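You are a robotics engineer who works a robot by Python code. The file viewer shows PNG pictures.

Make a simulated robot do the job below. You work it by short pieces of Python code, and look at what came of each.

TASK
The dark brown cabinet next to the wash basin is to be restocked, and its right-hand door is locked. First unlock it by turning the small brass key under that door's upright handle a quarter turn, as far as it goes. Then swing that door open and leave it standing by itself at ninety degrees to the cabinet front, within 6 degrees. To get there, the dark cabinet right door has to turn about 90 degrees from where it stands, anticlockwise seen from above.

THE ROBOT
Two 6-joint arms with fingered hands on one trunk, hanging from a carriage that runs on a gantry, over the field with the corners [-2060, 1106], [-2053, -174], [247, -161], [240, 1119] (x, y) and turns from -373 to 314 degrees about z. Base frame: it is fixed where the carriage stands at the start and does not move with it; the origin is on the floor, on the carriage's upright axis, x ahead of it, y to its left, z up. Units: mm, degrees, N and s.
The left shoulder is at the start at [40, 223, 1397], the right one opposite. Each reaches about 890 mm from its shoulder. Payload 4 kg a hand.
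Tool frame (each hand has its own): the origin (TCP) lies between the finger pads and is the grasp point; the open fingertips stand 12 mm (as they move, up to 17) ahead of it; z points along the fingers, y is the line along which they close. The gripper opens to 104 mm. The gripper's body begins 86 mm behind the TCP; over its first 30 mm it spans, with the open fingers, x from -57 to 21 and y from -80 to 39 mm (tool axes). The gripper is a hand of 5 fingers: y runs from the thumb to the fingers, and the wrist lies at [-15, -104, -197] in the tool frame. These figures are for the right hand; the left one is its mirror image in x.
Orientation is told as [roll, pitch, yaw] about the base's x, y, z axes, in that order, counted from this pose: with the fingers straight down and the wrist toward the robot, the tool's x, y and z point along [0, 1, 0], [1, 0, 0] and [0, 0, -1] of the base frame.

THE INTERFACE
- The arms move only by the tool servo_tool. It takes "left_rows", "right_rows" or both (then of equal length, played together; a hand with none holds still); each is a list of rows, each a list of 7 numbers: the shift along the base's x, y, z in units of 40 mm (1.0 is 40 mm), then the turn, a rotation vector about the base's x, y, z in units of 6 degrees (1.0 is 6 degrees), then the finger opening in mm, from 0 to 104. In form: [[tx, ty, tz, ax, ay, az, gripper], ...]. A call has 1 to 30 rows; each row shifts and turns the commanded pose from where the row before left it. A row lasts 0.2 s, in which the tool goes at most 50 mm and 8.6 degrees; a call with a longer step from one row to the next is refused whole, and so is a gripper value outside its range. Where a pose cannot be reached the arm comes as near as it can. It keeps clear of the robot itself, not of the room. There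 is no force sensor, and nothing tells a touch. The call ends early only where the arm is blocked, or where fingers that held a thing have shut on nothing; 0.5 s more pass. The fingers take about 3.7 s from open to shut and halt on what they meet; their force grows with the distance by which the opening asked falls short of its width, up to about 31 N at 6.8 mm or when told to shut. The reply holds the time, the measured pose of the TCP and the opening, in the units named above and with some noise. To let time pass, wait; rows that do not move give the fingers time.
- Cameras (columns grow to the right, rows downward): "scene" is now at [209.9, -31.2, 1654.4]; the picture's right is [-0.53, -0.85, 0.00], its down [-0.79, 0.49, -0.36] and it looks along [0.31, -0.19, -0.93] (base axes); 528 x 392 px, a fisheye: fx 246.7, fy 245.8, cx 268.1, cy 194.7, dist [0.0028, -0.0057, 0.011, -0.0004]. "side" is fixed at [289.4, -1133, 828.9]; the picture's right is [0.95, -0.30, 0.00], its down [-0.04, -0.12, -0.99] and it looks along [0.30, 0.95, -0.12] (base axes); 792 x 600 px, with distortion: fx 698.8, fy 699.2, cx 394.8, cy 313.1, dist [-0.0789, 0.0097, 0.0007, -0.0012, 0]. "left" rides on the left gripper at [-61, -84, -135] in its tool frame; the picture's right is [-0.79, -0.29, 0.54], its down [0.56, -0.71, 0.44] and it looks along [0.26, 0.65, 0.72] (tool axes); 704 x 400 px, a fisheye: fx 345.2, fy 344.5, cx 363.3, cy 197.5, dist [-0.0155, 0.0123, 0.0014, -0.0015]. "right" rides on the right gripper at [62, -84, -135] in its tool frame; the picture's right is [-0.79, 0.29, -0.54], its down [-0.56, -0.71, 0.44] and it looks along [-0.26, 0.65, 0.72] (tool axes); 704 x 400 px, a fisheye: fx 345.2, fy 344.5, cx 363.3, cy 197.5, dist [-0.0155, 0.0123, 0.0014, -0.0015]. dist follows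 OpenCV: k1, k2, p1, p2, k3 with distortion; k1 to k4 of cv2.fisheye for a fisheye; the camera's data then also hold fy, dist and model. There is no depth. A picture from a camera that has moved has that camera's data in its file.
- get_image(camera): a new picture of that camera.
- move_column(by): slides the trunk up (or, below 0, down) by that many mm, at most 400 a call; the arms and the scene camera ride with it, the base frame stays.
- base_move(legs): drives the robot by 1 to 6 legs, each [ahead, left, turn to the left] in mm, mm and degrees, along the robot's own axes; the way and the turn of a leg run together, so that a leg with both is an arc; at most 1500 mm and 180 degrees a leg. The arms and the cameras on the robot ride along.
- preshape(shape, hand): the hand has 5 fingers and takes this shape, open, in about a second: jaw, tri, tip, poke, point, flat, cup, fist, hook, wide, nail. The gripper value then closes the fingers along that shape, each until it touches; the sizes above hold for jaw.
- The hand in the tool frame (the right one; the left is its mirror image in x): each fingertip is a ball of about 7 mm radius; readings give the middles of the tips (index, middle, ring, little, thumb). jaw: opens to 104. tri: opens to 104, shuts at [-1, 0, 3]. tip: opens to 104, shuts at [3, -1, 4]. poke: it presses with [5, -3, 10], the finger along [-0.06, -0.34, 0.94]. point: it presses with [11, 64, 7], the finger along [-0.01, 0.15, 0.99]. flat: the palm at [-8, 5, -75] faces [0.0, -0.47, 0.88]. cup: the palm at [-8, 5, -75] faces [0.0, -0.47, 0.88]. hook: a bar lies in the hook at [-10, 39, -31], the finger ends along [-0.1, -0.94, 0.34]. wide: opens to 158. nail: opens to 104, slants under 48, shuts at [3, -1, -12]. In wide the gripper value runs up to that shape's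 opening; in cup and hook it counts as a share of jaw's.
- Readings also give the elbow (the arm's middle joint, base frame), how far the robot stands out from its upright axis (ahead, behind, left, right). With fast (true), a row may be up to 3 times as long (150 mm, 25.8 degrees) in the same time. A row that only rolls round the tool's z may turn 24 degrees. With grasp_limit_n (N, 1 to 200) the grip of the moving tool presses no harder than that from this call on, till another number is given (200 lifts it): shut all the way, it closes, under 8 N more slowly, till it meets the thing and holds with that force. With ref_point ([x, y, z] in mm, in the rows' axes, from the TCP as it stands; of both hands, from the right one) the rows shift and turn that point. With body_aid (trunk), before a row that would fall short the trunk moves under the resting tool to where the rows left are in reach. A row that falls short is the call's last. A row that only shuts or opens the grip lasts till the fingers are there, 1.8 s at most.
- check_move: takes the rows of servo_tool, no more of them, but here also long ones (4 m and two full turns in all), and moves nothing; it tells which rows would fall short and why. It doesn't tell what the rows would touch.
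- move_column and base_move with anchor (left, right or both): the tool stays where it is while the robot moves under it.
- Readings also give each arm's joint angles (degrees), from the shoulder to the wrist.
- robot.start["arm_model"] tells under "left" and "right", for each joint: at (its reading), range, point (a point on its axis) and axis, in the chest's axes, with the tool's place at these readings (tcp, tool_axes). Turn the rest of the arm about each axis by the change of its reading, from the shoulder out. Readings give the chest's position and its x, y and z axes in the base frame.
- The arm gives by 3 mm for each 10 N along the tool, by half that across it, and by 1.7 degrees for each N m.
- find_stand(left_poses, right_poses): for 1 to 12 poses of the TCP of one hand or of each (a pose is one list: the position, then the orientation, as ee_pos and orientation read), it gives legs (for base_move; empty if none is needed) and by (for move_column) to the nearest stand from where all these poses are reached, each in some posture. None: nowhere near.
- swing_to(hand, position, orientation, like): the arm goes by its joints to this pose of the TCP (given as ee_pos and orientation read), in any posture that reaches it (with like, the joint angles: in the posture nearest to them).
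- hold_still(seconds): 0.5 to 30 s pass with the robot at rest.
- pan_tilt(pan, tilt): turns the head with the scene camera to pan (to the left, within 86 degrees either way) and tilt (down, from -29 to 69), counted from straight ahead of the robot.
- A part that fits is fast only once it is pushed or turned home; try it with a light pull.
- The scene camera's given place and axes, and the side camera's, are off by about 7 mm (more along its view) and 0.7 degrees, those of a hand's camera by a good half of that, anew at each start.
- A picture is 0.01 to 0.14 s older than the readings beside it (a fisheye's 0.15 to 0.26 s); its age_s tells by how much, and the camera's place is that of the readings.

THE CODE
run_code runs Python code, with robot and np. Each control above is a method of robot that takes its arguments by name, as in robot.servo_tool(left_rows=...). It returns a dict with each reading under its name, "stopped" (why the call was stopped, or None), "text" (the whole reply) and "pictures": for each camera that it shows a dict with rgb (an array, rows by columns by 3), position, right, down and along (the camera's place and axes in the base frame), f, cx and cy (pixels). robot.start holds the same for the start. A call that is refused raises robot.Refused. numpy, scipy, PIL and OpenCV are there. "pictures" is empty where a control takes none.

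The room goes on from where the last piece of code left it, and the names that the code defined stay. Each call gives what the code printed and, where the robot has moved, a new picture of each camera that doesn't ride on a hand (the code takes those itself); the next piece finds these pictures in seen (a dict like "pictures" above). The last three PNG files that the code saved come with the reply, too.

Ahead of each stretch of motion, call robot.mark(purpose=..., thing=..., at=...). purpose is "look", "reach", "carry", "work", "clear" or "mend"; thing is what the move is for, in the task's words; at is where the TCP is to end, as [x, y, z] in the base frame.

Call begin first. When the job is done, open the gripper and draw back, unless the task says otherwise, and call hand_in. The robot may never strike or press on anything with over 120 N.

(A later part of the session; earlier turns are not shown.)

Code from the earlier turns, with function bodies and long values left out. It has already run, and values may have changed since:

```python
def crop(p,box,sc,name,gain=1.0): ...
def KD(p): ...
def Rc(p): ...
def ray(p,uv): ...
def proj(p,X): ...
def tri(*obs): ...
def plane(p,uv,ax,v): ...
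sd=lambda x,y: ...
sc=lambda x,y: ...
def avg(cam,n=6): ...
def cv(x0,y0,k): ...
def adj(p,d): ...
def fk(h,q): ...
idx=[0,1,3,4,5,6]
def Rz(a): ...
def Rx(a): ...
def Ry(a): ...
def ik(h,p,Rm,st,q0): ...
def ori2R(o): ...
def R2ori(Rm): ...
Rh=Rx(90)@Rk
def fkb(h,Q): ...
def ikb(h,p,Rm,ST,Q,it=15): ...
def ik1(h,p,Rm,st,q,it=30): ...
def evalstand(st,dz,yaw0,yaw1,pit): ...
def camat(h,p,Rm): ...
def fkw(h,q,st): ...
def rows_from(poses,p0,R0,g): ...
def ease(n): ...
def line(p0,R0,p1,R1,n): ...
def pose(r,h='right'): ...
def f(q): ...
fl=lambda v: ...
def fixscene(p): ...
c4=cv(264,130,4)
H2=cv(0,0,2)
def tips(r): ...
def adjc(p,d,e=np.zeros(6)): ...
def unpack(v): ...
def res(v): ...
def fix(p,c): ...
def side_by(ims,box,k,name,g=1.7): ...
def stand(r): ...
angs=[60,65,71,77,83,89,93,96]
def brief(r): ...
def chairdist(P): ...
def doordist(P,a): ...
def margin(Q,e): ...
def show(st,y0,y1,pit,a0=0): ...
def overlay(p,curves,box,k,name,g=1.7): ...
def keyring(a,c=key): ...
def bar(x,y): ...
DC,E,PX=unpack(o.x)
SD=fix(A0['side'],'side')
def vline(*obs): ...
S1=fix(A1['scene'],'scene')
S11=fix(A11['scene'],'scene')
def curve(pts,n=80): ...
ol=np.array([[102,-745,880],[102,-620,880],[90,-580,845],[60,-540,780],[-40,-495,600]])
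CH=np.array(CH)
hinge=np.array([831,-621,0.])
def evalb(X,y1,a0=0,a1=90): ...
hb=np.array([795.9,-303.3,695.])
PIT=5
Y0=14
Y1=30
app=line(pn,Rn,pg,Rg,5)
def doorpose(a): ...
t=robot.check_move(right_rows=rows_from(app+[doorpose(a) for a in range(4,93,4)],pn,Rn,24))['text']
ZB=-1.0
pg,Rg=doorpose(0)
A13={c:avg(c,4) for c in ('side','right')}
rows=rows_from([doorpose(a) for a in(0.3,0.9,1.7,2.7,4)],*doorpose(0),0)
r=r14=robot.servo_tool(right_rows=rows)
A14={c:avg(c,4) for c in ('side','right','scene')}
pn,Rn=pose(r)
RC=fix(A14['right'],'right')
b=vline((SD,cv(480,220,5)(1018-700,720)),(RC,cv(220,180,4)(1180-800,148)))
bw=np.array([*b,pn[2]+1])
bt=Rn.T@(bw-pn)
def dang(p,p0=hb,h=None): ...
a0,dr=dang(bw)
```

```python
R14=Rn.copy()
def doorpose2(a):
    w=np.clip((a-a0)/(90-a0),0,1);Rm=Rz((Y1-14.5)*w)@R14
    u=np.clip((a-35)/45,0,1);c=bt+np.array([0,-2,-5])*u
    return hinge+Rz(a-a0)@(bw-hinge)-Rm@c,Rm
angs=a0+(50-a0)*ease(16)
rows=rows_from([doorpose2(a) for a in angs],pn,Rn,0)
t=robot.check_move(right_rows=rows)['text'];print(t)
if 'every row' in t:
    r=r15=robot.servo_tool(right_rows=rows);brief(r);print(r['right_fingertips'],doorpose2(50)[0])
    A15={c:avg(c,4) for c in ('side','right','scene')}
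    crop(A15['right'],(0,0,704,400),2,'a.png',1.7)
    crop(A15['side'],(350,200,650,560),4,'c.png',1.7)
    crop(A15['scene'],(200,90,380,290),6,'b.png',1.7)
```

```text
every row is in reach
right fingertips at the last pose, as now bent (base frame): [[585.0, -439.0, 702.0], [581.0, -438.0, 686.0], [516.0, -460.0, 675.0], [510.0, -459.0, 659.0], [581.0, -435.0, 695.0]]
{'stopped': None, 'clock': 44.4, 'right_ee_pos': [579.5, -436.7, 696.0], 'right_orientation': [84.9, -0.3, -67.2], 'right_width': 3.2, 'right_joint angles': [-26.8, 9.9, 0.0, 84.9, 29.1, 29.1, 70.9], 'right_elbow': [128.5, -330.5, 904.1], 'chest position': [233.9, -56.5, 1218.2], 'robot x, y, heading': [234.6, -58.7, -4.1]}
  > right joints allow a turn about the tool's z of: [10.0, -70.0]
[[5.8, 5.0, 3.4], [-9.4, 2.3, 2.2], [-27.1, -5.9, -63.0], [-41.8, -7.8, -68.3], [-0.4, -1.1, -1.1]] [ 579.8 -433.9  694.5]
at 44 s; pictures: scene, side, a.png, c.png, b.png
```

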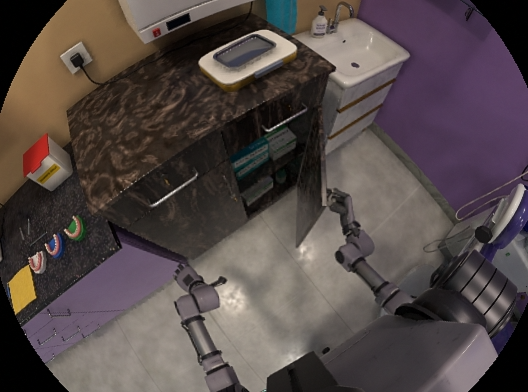

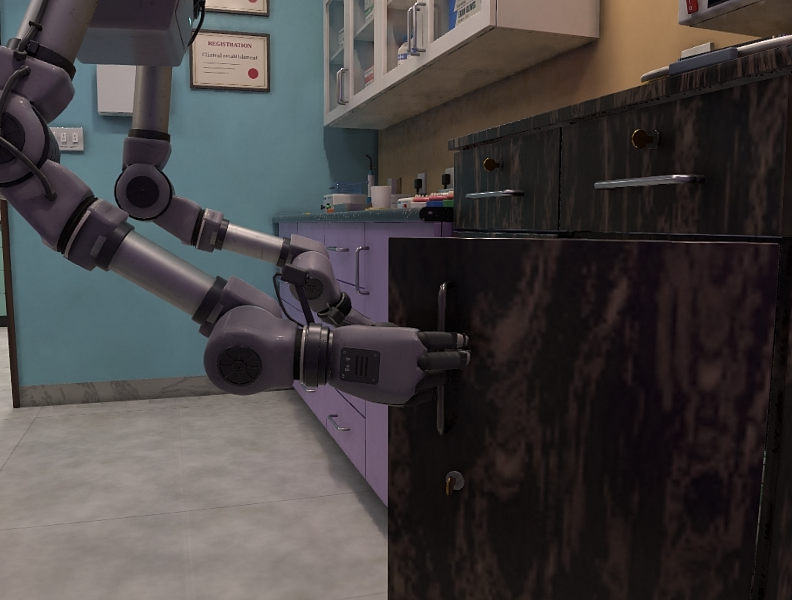

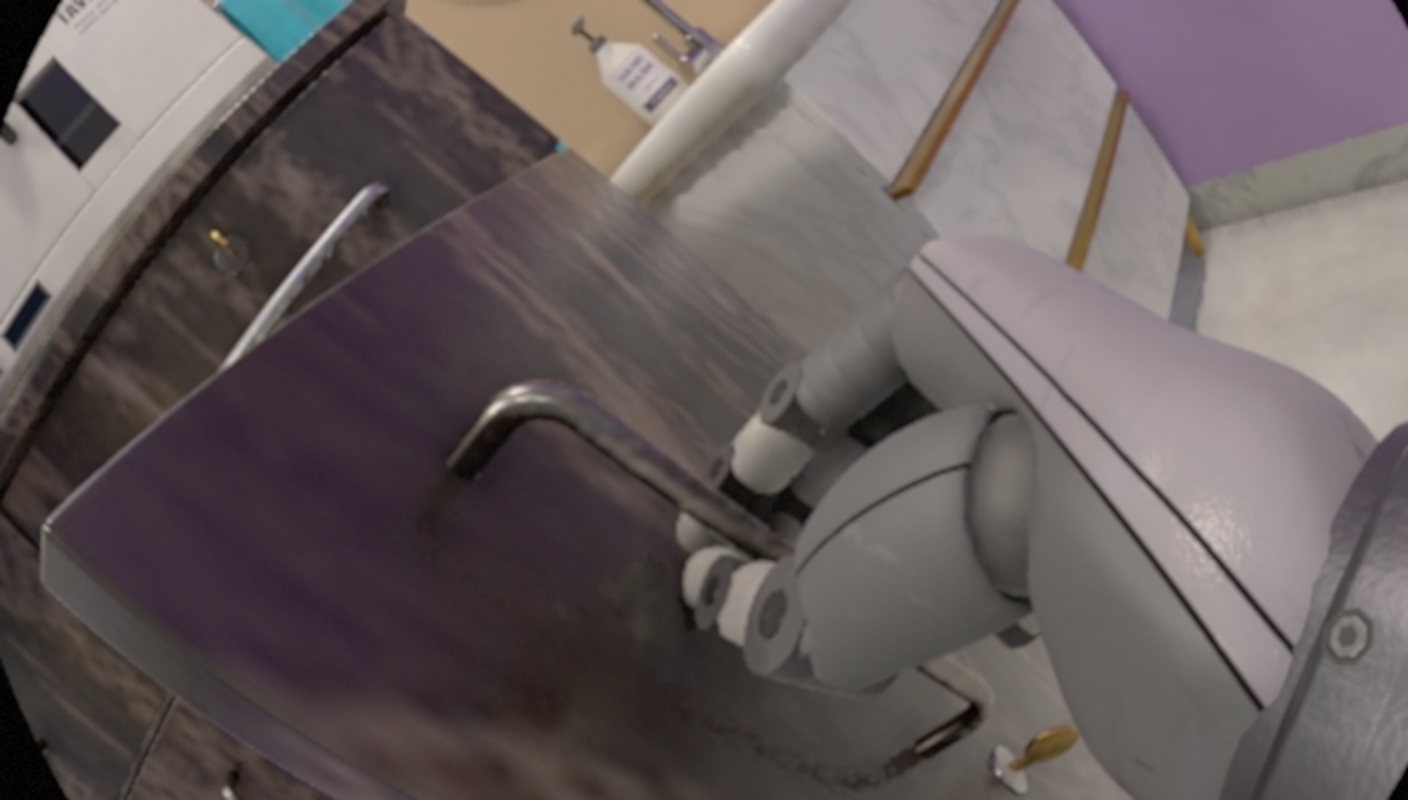

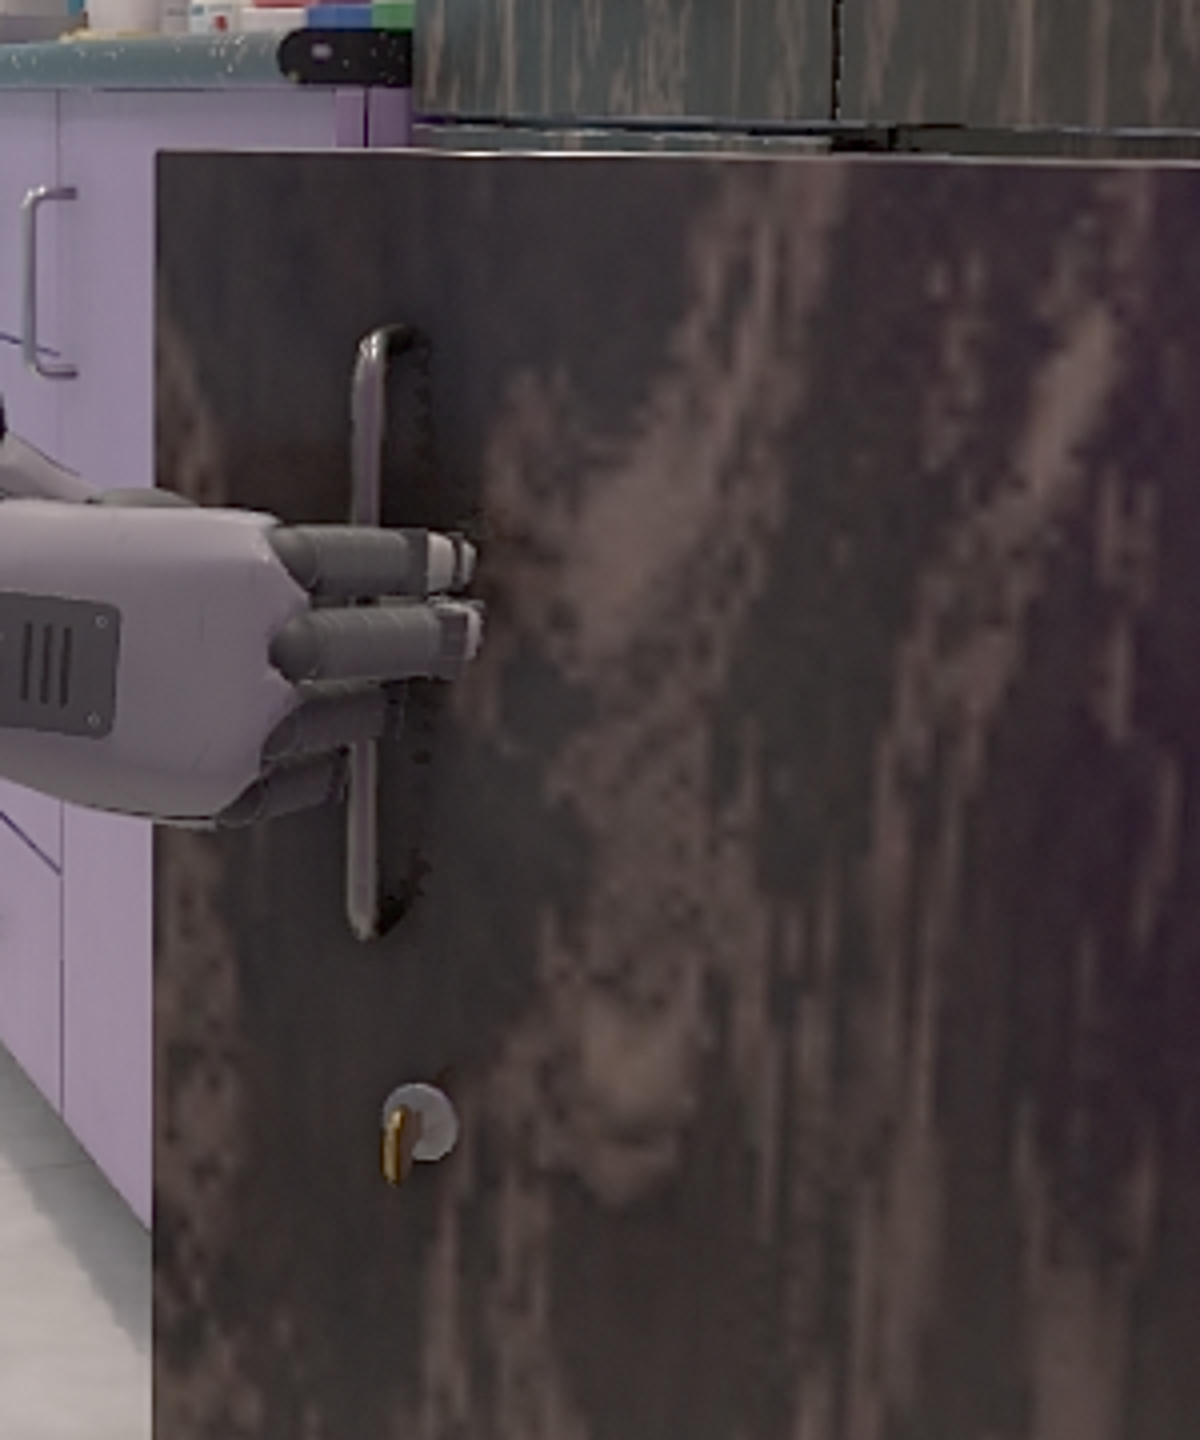

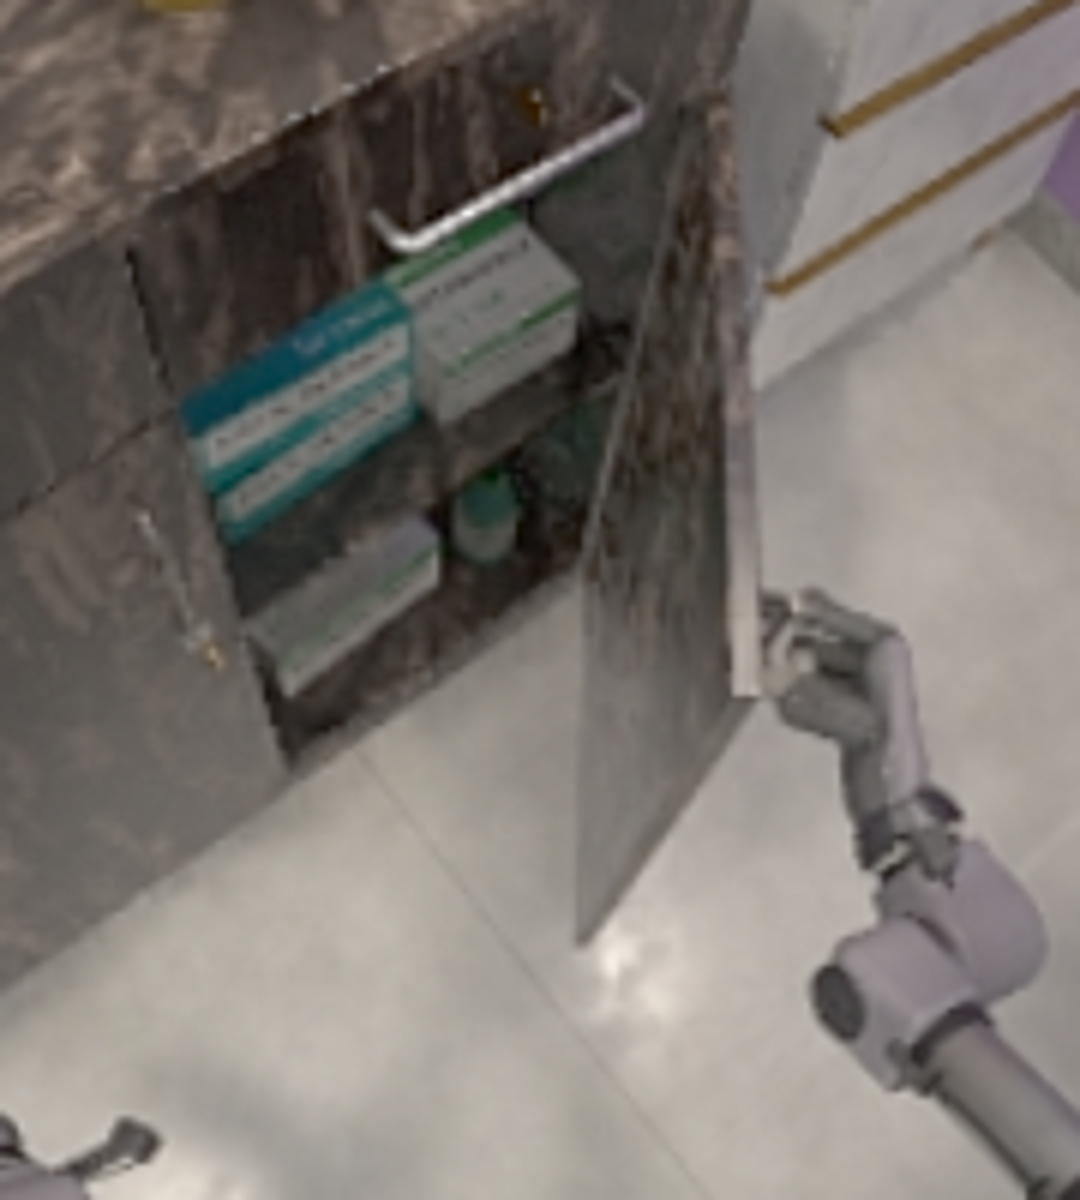

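```python
pn,Rn=pose(r);RC=fix(A15['right'],'right');SC=fix(A15['scene'],'scene');cs=cv(350,200,4);cb=cv(200,90,6)
b=vline((SD,cs(367,480)),(RC,H2(640,462)));b15=np.array([*b,pn[2]]);print('bar',b15,Rn.T@(b15-pn),dang(b15))
rose,e=tri((SD,cs(421,1122)),(RC,H2(1009,769)));print('rose',rose,e,dang(rose,PX['rrose']),plane(SD,cs(421,1122),2,PX['rrose'][2]))
cor,e=tri((SD,cs(157,153)),(RC,H2(50,525)),(SC,cb(759,695)));print('corner',cor,e,dang(cor,PX['cross']+[0,-1.5,0]))
hc,e=tri((SD,(779,243)),(RC,H2(565,150)),(SC,cb(725,100)));print('hinge corner',hc,e)
d=cor-hc;print('angle',np.degrees(np.arctan2(-d[0],d[1])),np.hypot(*d[:2]))
d=PX['cross']-PX['door_tr'];print('closed',np.degrees(np.arctan2(-d[0],d[1])))
E_=[plane(SC,cb(*u),2,811) for u in[(717,110),(735,350),(746,690)]];d=E_[2]-E_[0];print(E_,np.degrees(np.arctan2(-d[0],d[1])))
E_=[plane(RC,H2(*u),2,811) for u in[(50,525),(300,313),(560,153)]];print(E_)
print('knob',tri((S1,c4(655,265)),(S11,(518,220)),(SC,(484,234))))
crop(A15['scene'],(430,150,528,290),8,'b.png',1.4)
overlay(SC,[(CH[0:54:3],(0,255,0)),(CH[2:54:3],(255,0,0)),(ol,(255,255,0))],(430,150,528,290),8,'b.png',1.4)
```

```text
bar [ 559.6 -440.9  696. ] [ -1.8  -3.8 -19.9] (np.float64(50.136066871255885), np.float64(6.0835368207883675))
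rose [ 584.3 -428.8  539. ] [0.4, 0.4] (np.float64(50.63221572031198), np.float64(3.2514765964640446)) [ 583.5 -429.8  539.2]
corner [ 525.  -371.1  809.4] [2.8, 2.3, 2.4] (np.float64(49.82608678693767), np.float64(2.917233185475709))
hinge corner [ 825.7 -618.1  808.4] [6.1, 2.3, 7.6]
angle 50.597240153463815 389.06900667137984
closed 0.9246332955663035
[array([ 814.7, -597.6,  811. ]), array([ 680.7, -488.7,  811. ]), array([ 532.6, -365.6,  811. ])] 50.57212778399813
[array([ 527.4, -372.3,  811. ]), array([ 588.8, -424.7,  811. ]), array([ 821., -613.,  811.])]
knob (array([ 144.4, -653.6,  944.9]), [0.6, 1.4, 1.9])
at 44 s; pictures: b.png
```

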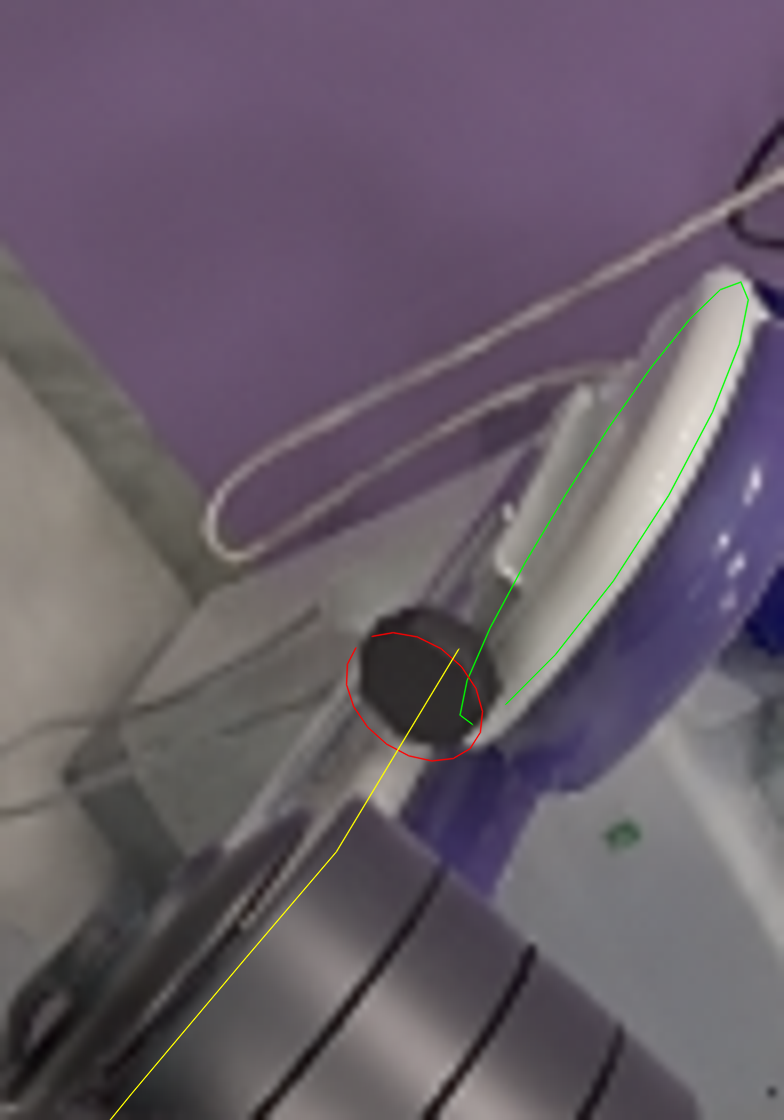

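```python
hinge=np.array([826.5,-620,0.]);a1,dr=dang(b15);print(a1,dr)
c15=Rn.T@(b15-pn);R15=Rn.copy();yaw15=np.degrees(np.arctan2(Rn[1,2],Rn[0,2]))
def doorpose3(a):
    w=np.clip((a-a1)/(90-a1),0,1);Rm=Rz((30-yaw15)*w)@R15
    c=c15+(np.array([c15[0],-3,-18.5])-c15)*w
    return hinge+Rz(a-a1)@(b15-hinge)-Rm@c,Rm
inc=np.array([1,2,2.7,3,3,3,3,3,3,3,2.8,2.5,2.2,1.9,1.5,1.1,.8,.5,.3]);angs=a1+np.cumsum(inc)/inc.sum()*(90-a1)
q=np.array(r['right_joint angles'])[idx];cd=[]
for a in angs:
    q,e,P=ik1('right',*doorpose3(a),stand(r),q);cd.append(chairdist(P[None])[0])
print(min(cd),q)
rows=rows_from([doorpose3(a) for a in angs],pn,Rn,0)
t=robot.check_move(right_rows=rows)['text'];print(t)
if 'every row' in t and min(cd)>125:
    robot.mark(purpose='work',thing='dark cabinet right door',at=fl(doorpose3(90)[0]))
    r=r16=robot.servo_tool(right_rows=rows);brief(r);print(r['right_fingertips'],doorpose3(90)[0])
    A16={c:avg(c,4) for c in ('side','right','scene')}
    crop(A16['right'],(0,0,704,400),2,'a.png',1.7)
    crop(A16['side'],(350,220,792,600),3,'c.png',1.7)
    crop(A16['scene'],(260,90,440,290),6,'b.png',1.7)
```

```text
50.6268656832964 3.2432803902169667
142.89015600447505 [-14.7  31.3  40.8   9.5  57.4 112.7]
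every row is in reach
right fingertips at the last pose, as now bent (base frame): [[531.0, -647.0, 702.0], [527.0, -645.0, 686.0], [466.0, -672.0, 675.0], [459.0, -673.0, 660.0], [524.0, -644.0, 696.0]]
{'stopped': None, 'clock': 48.7, 'right_ee_pos': [525.7, -646.5, 696.6], 'right_orientation': [84.8, -0.2, -60.2], 'right_width': 1.1, 'right_joint angles': [-14.6, 31.2, 0.0, 40.8, 9.7, 57.1, 112.6], 'right_elbow': [194.5, -457.4, 927.4], 'chest position': [234.3, -56.6, 1218.2], 'robot x, y, heading': [234.6, -58.7, -4.1]}
  > right joints allow a turn about the tool's z of: [40.0, -10.0]
[[6.0, 0.9, 4.0], [-9.8, 2.9, 2.6], [-26.3, -7.4, -55.1], [-41.8, -10.6, -62.1], [-0.2, -8.8, 1.2]] [ 524.2 -644.2  696.1]
at 49 s; pictures: scene, side, a.png, c.png, b.png
```

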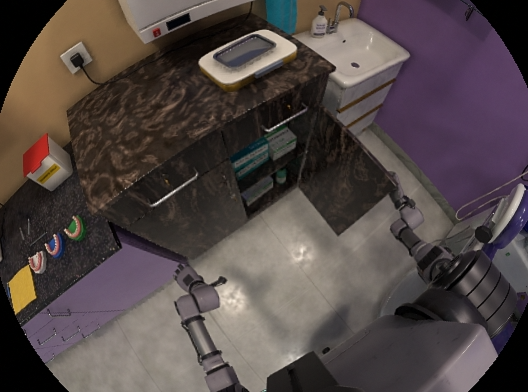

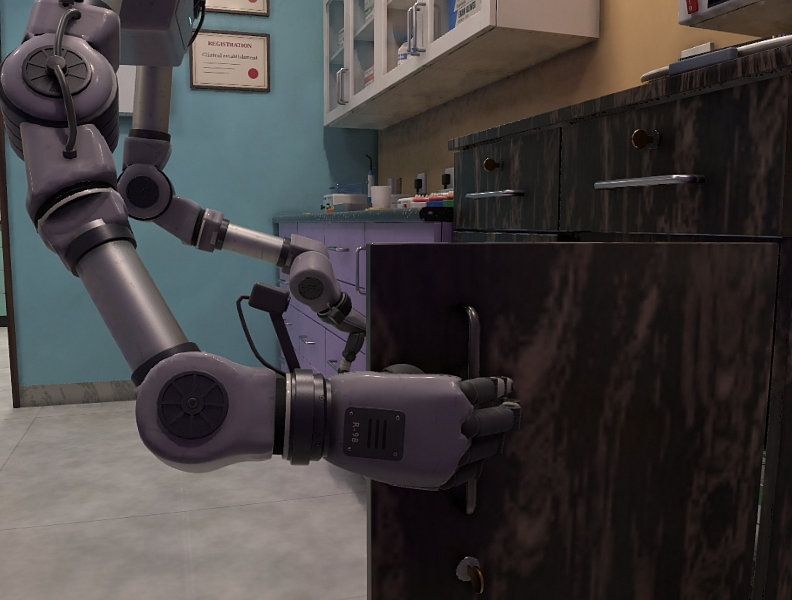

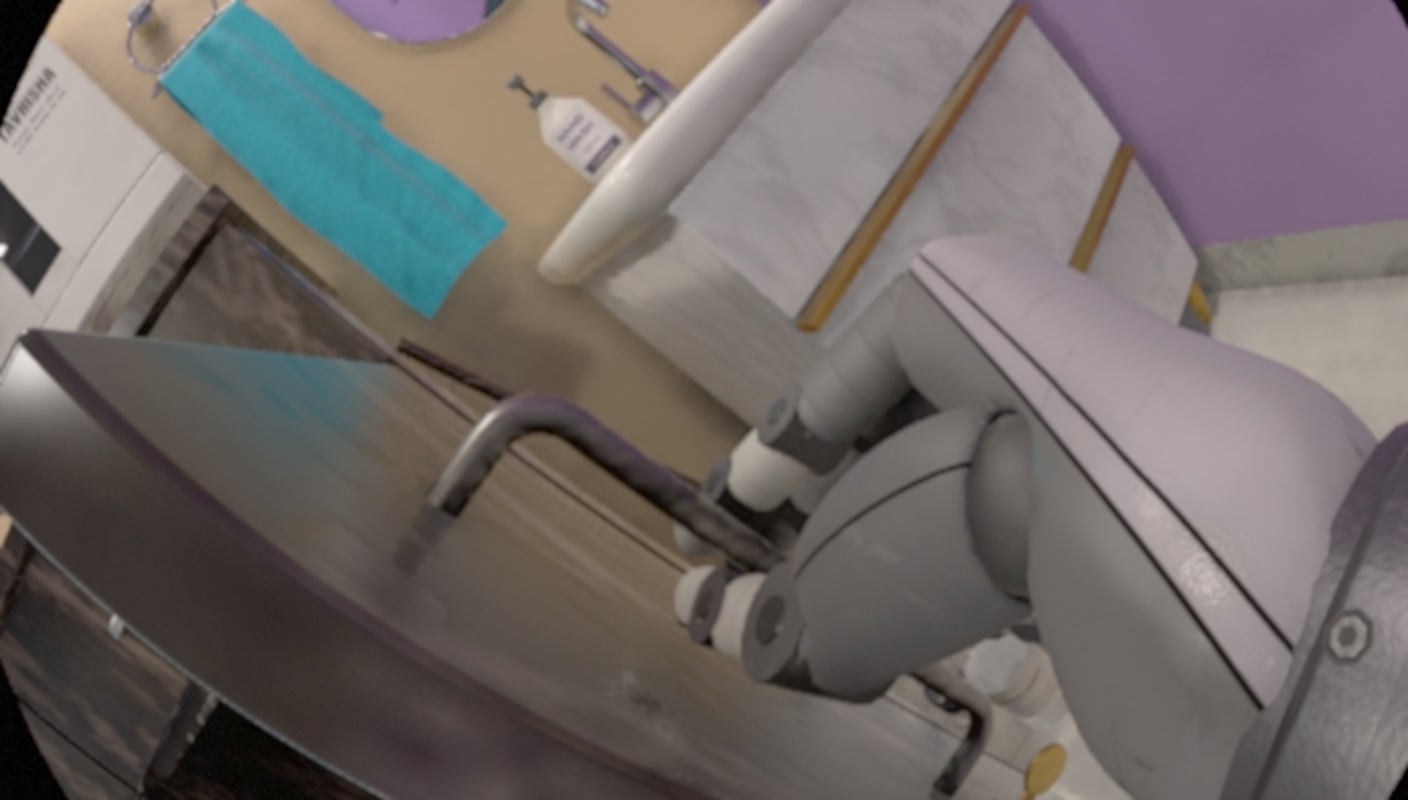

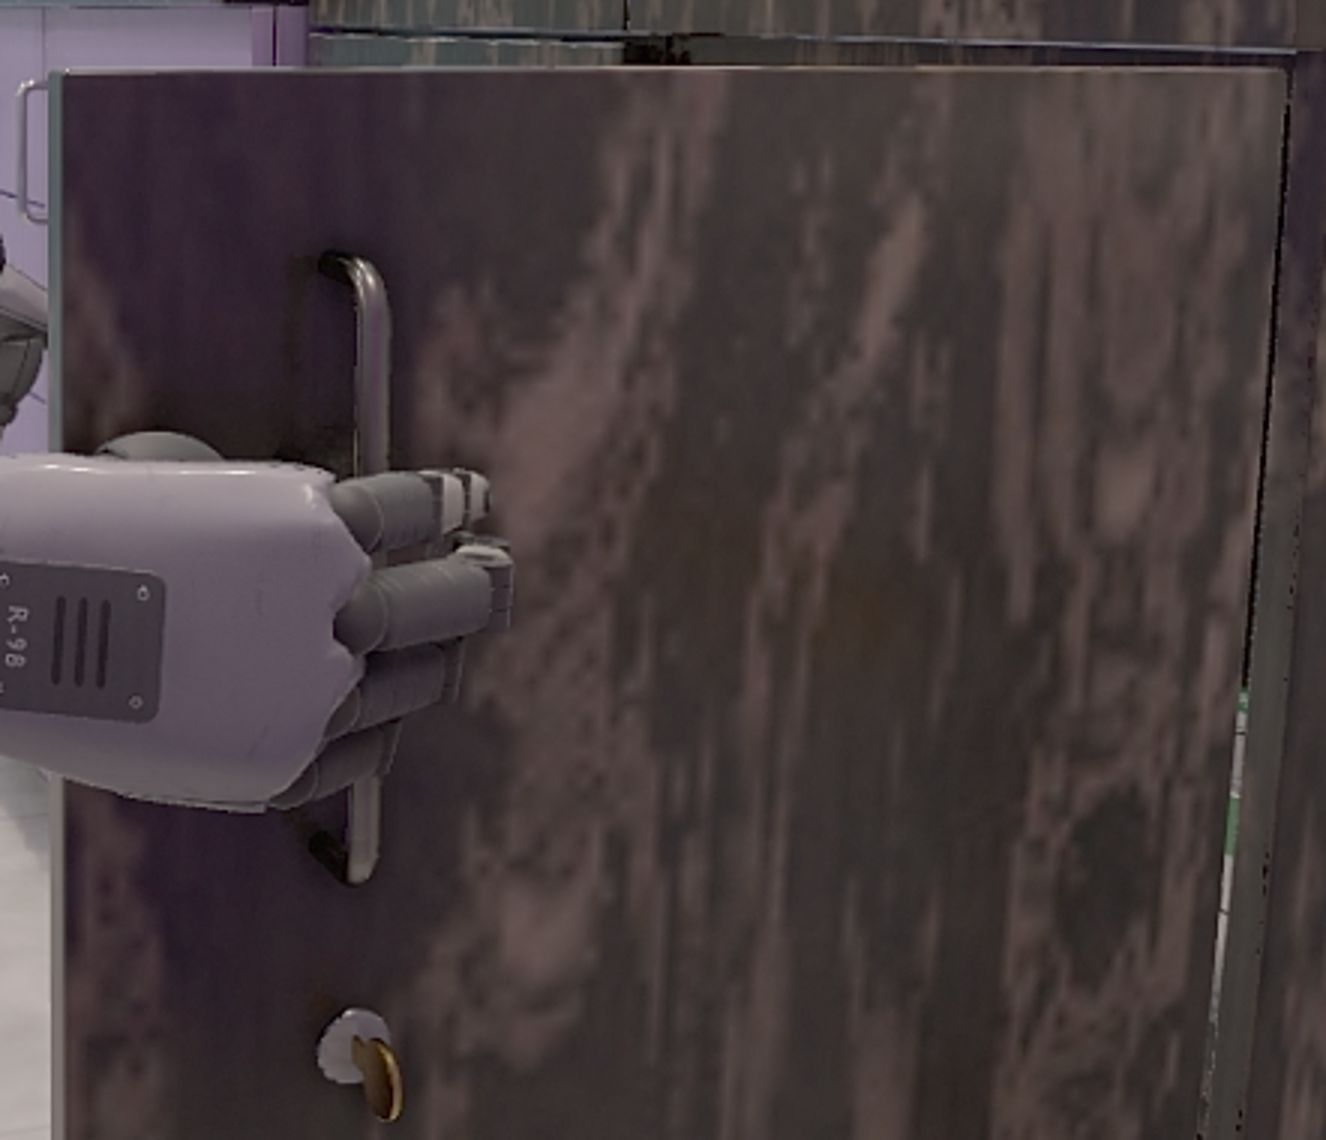

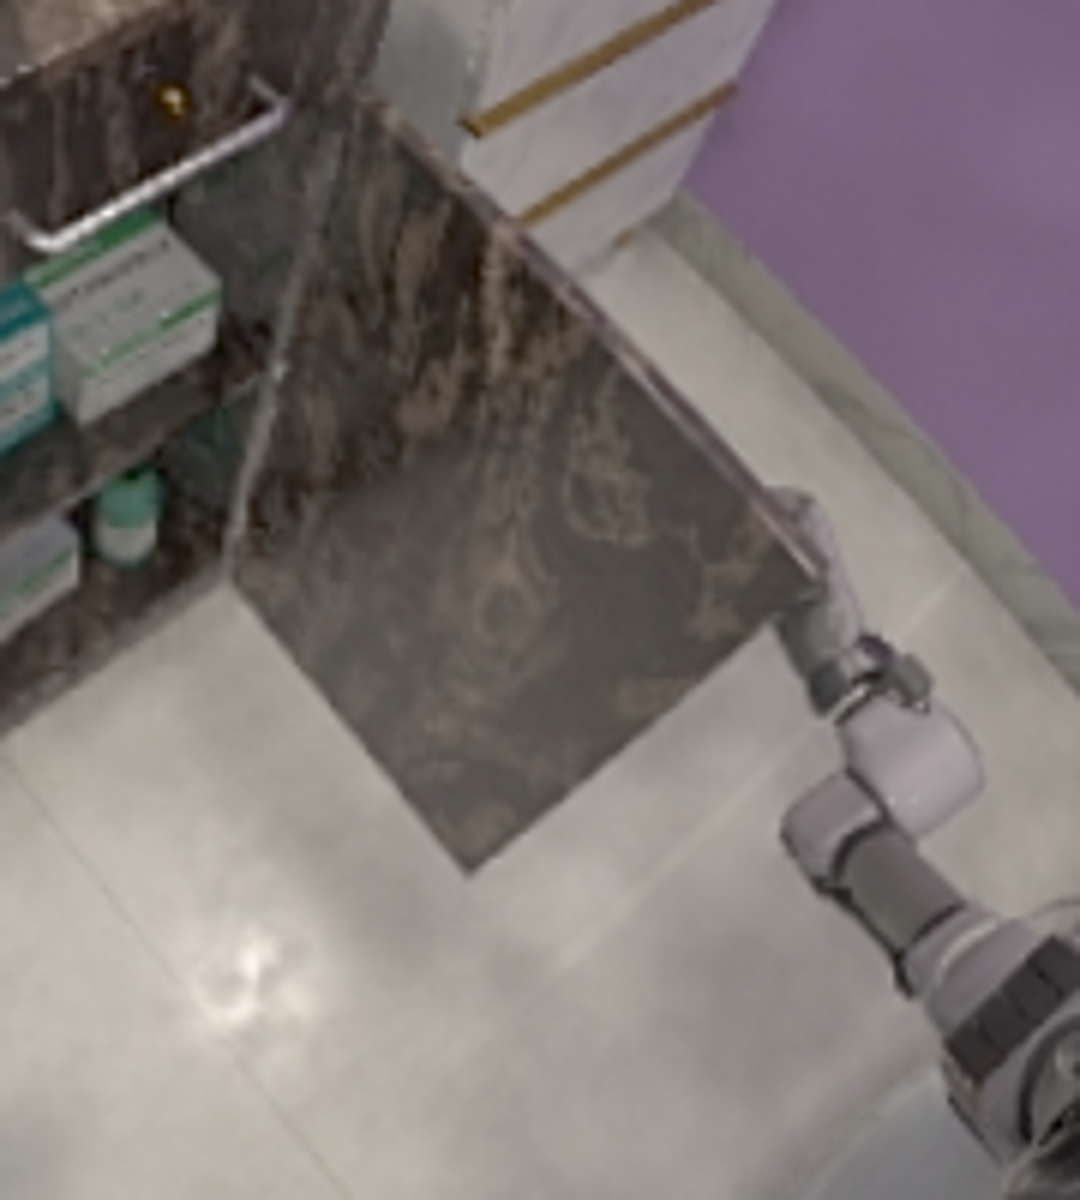

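```python
pn,Rn=pose(r);RC=fix(A16['right'],'right');SC=fix(A16['scene'],'scene');cs=cv(350,220,3);cb=cv(260,90,6)
b=vline((SD,cs(373,400)),(RC,H2(640,467)));b16=np.array([*b,pn[2]]);c16=Rn.T@(b16-pn);print('bar',b16,c16,dang(b16))
rose=plane(SD,cs(354,1046),2,PX['rrose'][2]);print('rose',rose,dang(rose,PX['rrose']))
kk,e=tri((SD,cs(383,1079)),(RC,H2(1046,770)));print('key',kk,e,dang(kk,PX['rkey']))
cor,e=tri((SD,cs(63,73)),(RC,H2(36,331)),(SC,cb(826,570)));print('corner',cor,e,dang(cor,PX['cross']+[0,-1.5,0]))
hc,e=tri((SD,cs(1287,70)),(RC,H2(392,361)),(SC,cb(372,92)));print('hinge corner',hc,e)
d=cor-hc;print('angle',np.degrees(np.arctan2(-d[0],d[1])))
d=plane(SC,cb(470,877),2,68)-plane(SC,cb(230,583),2,68);print('bottom edge',np.degrees(np.arctan2(-d[0],d[1])))
def ring90(a,c):return c+(keyring(a,np.zeros(3)))@Rz(90).T
kc=plane(SD,cs(383,1079),2,539.5)
overlay(fix(A16['side'],'side'),[(ring90(90,kc),(0,255,0)),(ring90(82,kc),(255,0,0))],(445,545,505,600),14,'a.png')
HS=np.array([[0,-18,3,8],[0,-27,-18,8.5],[3,-34,-50,10],[0,-35,-90,18],[7,17,4,8],[-10,17,4,8],[-10,30,-8,8],[-10,42,-35,9],[-15,25,-88,20],[-15,-15,-105,28],[-15,-55,-135,34],[-15,-104,-197,45],[62,-84,-135,20]],float)
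def clear(p,Rm):
    X=p+HS[:,:3]@Rm.T;l=(X-hinge)@Rz(90.8)
    d=np.linalg.norm(l-np.clip(l,[0,0,60],[18,394,812]),axis=1)-HS[:,3]
    return d.min().round(1),int(d.argmin()),(np.linalg.norm(X[:,:2]-b16[:2],axis=1)-HS[:,3]-4.3).min().round(1)
R16=Rn.copy();out=[]
for cy,cz,dy in[(c16[1],c16[2]+2,0),(-4,-16,0),(-4,-12,0),(-3,-7,0),(-2,0,0),(-2,10,0),(-2,24,-1)]:
    Rm=Rz(dy)@R16;out.append((b16-Rm@[0,cy,cz],Rm));out[-1][0][2]=pn[2]
for p,yw in[((464,-676),25),((434,-678),18),((404,-668),10),((380,-645),3),((366,-612),-3),((360,-578),-7),((358,-555),-9),((358,-545),-10)]:
    out.append((np.array([*p,pn[2]]),Rz(yw-30)@R16))
q=np.array(r['right_joint angles'])[idx]
for p,Rm in out:
    q,e,P=ik1('right',p,Rm,stand(r),q);print(p,clear(p,Rm),q,e.round(1),chairdist(P[None])[0].round())
```

```text
bar [ 504.4 -650.1  696.6] [ -1.8  -7.5 -20.1] (np.float64(89.8137277560117), np.float64(5.292863822656727))
rose [ 516.1 -622.4  539.2] (np.float64(89.81991610711964), np.float64(1.970544511203741))
key [ 515.1 -642.3  539. ] [1.1, 1.1] (np.float64(89.81520194359484), np.float64(3.6905001791328687))
corner [ 434.4 -615.9  809.8] [1.5, 3.4, 3.5] (np.float64(89.12045489668132), np.float64(1.08588871363213))
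hinge corner [ 824.6 -623.6  810.8] [1.8, 4.3, 5.8]
angle 88.87148522240734
bottom edge 89.77804651484693
[ 523.8 -647.6  696.6] (np.float64(-1.8), 0, np.float64(6.7)) [-14.6  31.5  40.4   9.6  57.4 113. ] 0.0 154.0
[ 520.2 -645.6  696.6] (np.float64(-3.9), 0, np.float64(10.3)) [-15.6  31.5  41.6  10.3  57.2 112.5] 0.0 151.0
[ 516.8 -647.6  696.6] (np.float64(-1.9), 0, np.float64(8.2)) [-15.6  31.6  40.9  10.2  57.9 112.8] 0.0 150.0
[ 512.  -649.2  696.6] (np.float64(-0.4), 0, np.float64(5.7)) [-15.9  31.8  40.4  10.3  58.5 112.9] 0.0 148.0
[ 505.4 -651.8  696.6] (np.float64(2.1), 0, np.float64(4.0)) [-16.1  32.   39.5  10.4  59.6 113.2] 0.0 145.0
[ 496.8 -656.7  696.6] (np.float64(6.9), 0, np.float64(5.2)) [-15.9  32.3  37.4  10.1  61.5 114. ] 0.0 143.0
[ 484.4 -663.3  696.6] (np.float64(13.2), 0, np.float64(14.0)) [-16.7  32.5  36.6  11.5  62.5 113.8] 0.0 138.0
[ 464.  -676.   696.6] (np.float64(25.1), 1, np.float64(33.7)) [-20.1  32.8  39.7  17.7  60.7 111.1] 0.0 121.0
[ 434.  -678.   696.6] (np.float64(26.5), 0, np.float64(61.5)) [-28.9  32.6  52.2  32.   55.1 101.1] 0.0 90.0
[ 404.  -668.   696.6] (np.float64(29.5), 0, np.float64(86.7)) [-37.1  31.8  65.5  48.9  52.   86.7] 0.0 75.0
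[ 380.  -645.   696.6] (np.float64(42.5), 0, np.float64(107.3)) [-42.9  29.7  76.1  61.7  52.6  73.4] 0.0 84.0
[ 366.  -612.   696.6] (np.float64(55.0), 4, np.float64(124.1)) [-46.3  25.7  84.5  69.5  54.3  62.4] 0.0 104.0
[ 360.  -578.   696.6] (np.float64(62.9), 4, np.float64(139.8)) [-47.8  20.9  89.9  71.9  55.6  55.2] 0.0 133.0
[ 358.  -555.   696.6] (np.float64(72.5), 4, np.float64(151.8)) [-48.3  17.3  92.5  71.7  56.1  51.8] 0.0 156.0
[ 358.  -545.   696.6] (np.float64(77.5), 4, np.float64(157.0)) [-48.4  15.6  93.5  71.5  56.4  50.3] 0.0 167.0
at 49 s; pictures: a.png
```

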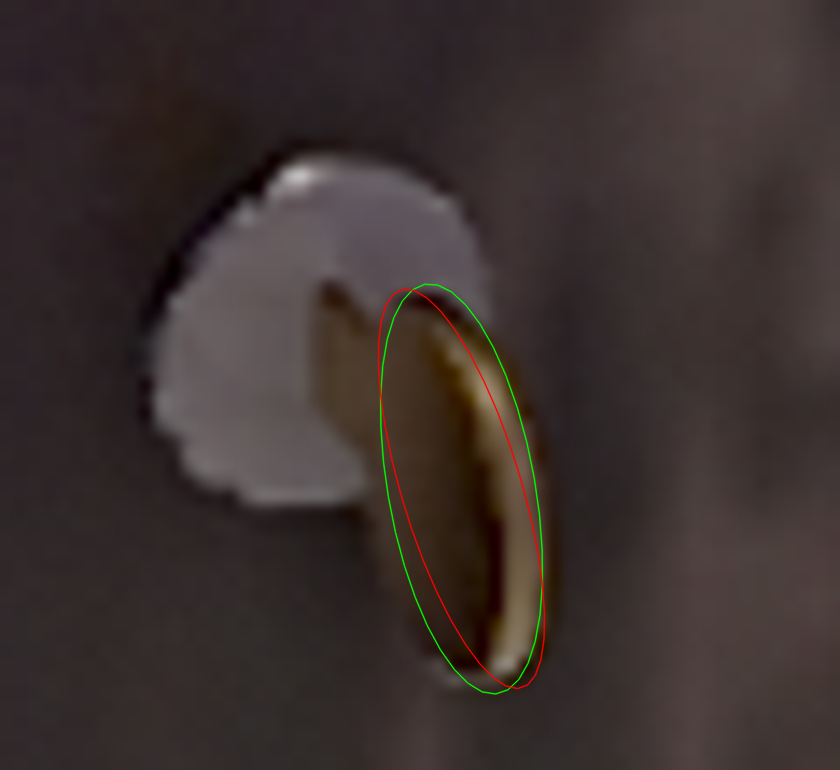

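```python
def clear(p,Rm):
    X=p+HS[:,:3]@Rm.T;l=(X-hinge)@Rz(90.0)
    d=np.linalg.norm(l-np.clip(l,[0,0,60],[18,394,812]),axis=1)-HS[:,3]
    return float(d.min().round(1)),int(d.argmin()),float((np.linalg.norm(X[:,:2]-b16[:2],axis=1)-HS[:,3]-4.3).min().round(1))
out=[(pn,Rn)];g=[16]
for cy,cz,dy,gg in[(-6.5,-17,0,19),(-5,-13,0,19),(-4,-8,0,19),(-2.5,-1,0,19),(-2,9,0,22),(-2,22,-1,27)]:
    Rm=Rz(dy)@R16;p=b16-Rm@[0,cy,cz];p[2]=pn[2];out.append((p,Rm));g.append(gg)
W=np.array([-15,-104,-197.]);w0=out[-1][0]+out[-1][1]@W;w1=np.array([275,-650,w0[2]])
for t in ease(8):
    Rm=Rz(-1-41*t)@R16;out.append((w0+(w1-w0)*t*t-Rm@W,Rm));g.append(g[-1]+5.5)
q=np.array(r['right_joint angles'])[idx];cd=[]
for p,Rm in out:
    q,e,P=ik1('right',p,Rm,stand(r),q);cd.append(chairdist(P[None])[0]);print(p,clear(p,Rm),q,e.round(1),cd[-1].round())
rows=rows_from(out,pn,Rn,g);rows[0][:6]=[0]*6
t=robot.check_move(right_rows=rows)['text'];print(t)
if 'every row' in t and min(cd)>125:
    robot.mark(purpose='clear',thing='dark cabinet right door',at=fl(out[-1][0]))
    r=r17=robot.servo_tool(right_rows=rows);brief(r)
    A17={c:avg(c,4) for c in ('side','right','scene')}
    crop(A17['side'],(350,220,792,600),3,'c.png',1.7)
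    crop(A17['scene'],(260,90,440,290),6,'b.png',1.7)
```

```text
[ 525.7 -646.5  696.6] (1.4, 0, 6.9) [-14.6  31.4  40.8   9.7  57.1 112.8] 0.0 155.0
[ 522.4 -647.3  696.6] (2.2, 0, 7.7) [-14.9  31.5  40.7   9.8  57.5 112.9] 0.0 154.0
[ 518.2 -648.   696.6] (2.9, 0, 8.3) [-15.4  31.6  40.6  10.   57.9 112.9] 0.0 151.0
[ 513.3 -649.6  696.6] (4.5, 0, 5.5) [-15.6  31.8  40.2  10.2  58.5 113. ] 0.0 149.0
[ 506.5 -651.7  696.6] (6.6, 0, 3.7) [-16.   32.   39.5  10.3  59.5 113.3] 0.0 146.0
[ 497.6 -656.2  696.6] (11.1, 0, 4.8) [-15.9  32.2  37.6  10.1  61.3 113.9] 0.0 144.0
[ 486.2 -662.4  696.6] (17.2, 0, 12.5) [-16.8  32.5  37.1  11.6  62.1 113.7] 0.0 138.0
[ 486.1 -675.7  696.6] (30.1, 0, 12.4) [-17.1  32.6  38.3  15.4  59.6 111.9] 0.0 137.0
[ 484.9 -694.1  696.6] (46.5, 1, 22.5) [-17.6  32.8  40.3  21.4  56.1 108.9] 0.0 136.0
[ 481.8 -715.2  696.6] (65.1, 1, 40.6) [-18.4  33.2  43.1  29.4  52.2 104.2] 0.0 133.0
[ 476.5 -736.7  696.6] (80.7, 2, 61.5) [-19.4  33.8  46.6  39.4  48.4  97.7] 0.0 131.0
[ 469.1 -756.5  696.6] (90.7, 12, 82.0) [-20.4  34.7  50.2  50.7  45.7  89.7] 0.0 128.0
[ 460.7 -773.1  696.6] (92.2, 12, 99.4) [-21.3  35.6  53.3  61.9  44.3  81.6] 0.0 126.0
[ 452.5 -785.5  696.6] (93.4, 12, 111.9) [-22.   36.4  55.5  71.2  44.2  74.9] 0.0 125.0
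[ 446.1 -793.4  696.6] (94.0, 12, 120.3) [-22.4  37.   56.9  77.6  44.6  70.3] 0.0 123.0
every row is in reach
right fingertips at the last pose, as now bent (base frame): [[449.0, -794.0, 702.0], [447.0, -794.0, 686.0], [391.0, -773.0, 675.0], [383.0, -768.0, 660.0], [448.0, -783.0, 696.0]]
at 49 s; pictures: scene, side
```

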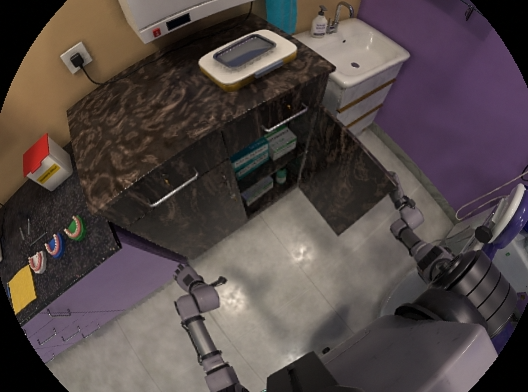

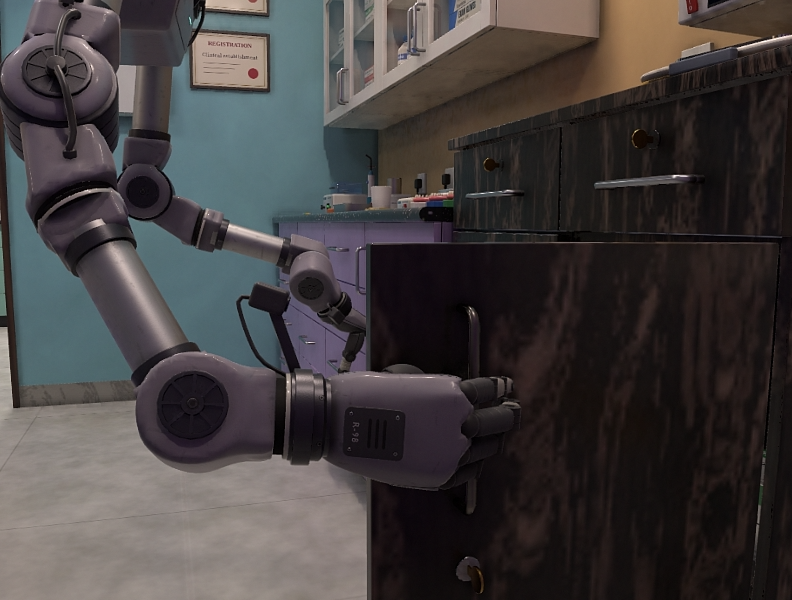

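```python
out=[(pn,Rn)];g=[16]
for cy,cz,dy,gg in[(-6.5,-17,0,19),(-5,-13,0,19),(-4,-8,0,19),(-2.5,-1,0,19),(-2,10,0,22),(-2,26,-2,22)]:
    Rm=Rz(dy)@R16;p=b16-Rm@[0,cy,cz];p[2]=pn[2];out.append((p,Rm));g.append(gg)
w0=out[-1][0]+out[-1][1]@W;w1=np.array([288,-660,w0[2]-12])
for t in ease(8):
    Rm=Rz(-2-40*t)@R16;out.append((w0+(w1-w0)*t*t-Rm@W,Rm));g.append(g[-1]+5.5)
q=np.array(r['right_joint angles'])[idx];cd=[]
for p,Rm in out:
    q,e,P=ik1('right',p,Rm,stand(r),q);cd.append(chairdist(P[None])[0])
print([clear(*x) for x in out],min(cd))
rows=rows_from(out,pn,Rn,g);rows[0][:6]=[0]*6
t=robot.check_move(right_rows=rows)['text'];print(t)
if 'every row' in t and min(cd)>125:
    robot.mark(purpose='clear',thing='dark cabinet right door',at=fl(out[-1][0]))
    r=r17=robot.servo_tool(right_rows=rows);brief(r)
    A17={c:avg(c,4) for c in ('side','right','scene')}
    crop(A17['side'],(350,220,792,600),3,'c.png',1.7)
    crop(A17['scene'],(260,90,440,290),6,'b.png',1.7)
    crop(A17['right'],(0,0,704,400),2,'a.png',1.5)
```

```text
[(1.4, 0, 6.9), (2.2, 0, 7.7), (2.9, 0, 8.3), (4.5, 0, 5.5), (6.6, 0, 3.7), (11.6, 0, 5.2), (18.6, 0, 15.6), (31.3, 1, 16.1), (47.4, 1, 25.6), (66.3, 2, 43.0), (82.8, 2, 63.9), (89.6, 12, 85.0), (89.9, 12, 101.4), (90.0, 12, 114.2), (90.0, 12, 123.0)] 133.02541062886826
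every row is in reach
right fingertips at the last pose, as now bent (base frame): [[462.0, -804.0, 690.0], [460.0, -804.0, 674.0], [404.0, -783.0, 663.0], [396.0, -778.0, 648.0], [461.0, -793.0, 684.0]]
{'stopped': None, 'clock': 52.8, 'right_ee_pos': [456.8, -800.2, 683.6], 'right_orientation': [85.1, -0.3, -101.9], 'right_width': 61.3, 'right_joint angles': [-13.5, 34.0, 0.0, 43.6, 64.9, 44.9, 79.9], 'right_elbow': [206.6, -471.0, 934.8], 'chest position': [234.1, -56.6, 1218.2], 'robot x, y, heading': [234.6, -58.7, -4.1]}
  > right joints allow a turn about the tool's z of: [60.0, 0.0]
at 53 s; pictures: scene, side, c.png, b.png, a.png
```

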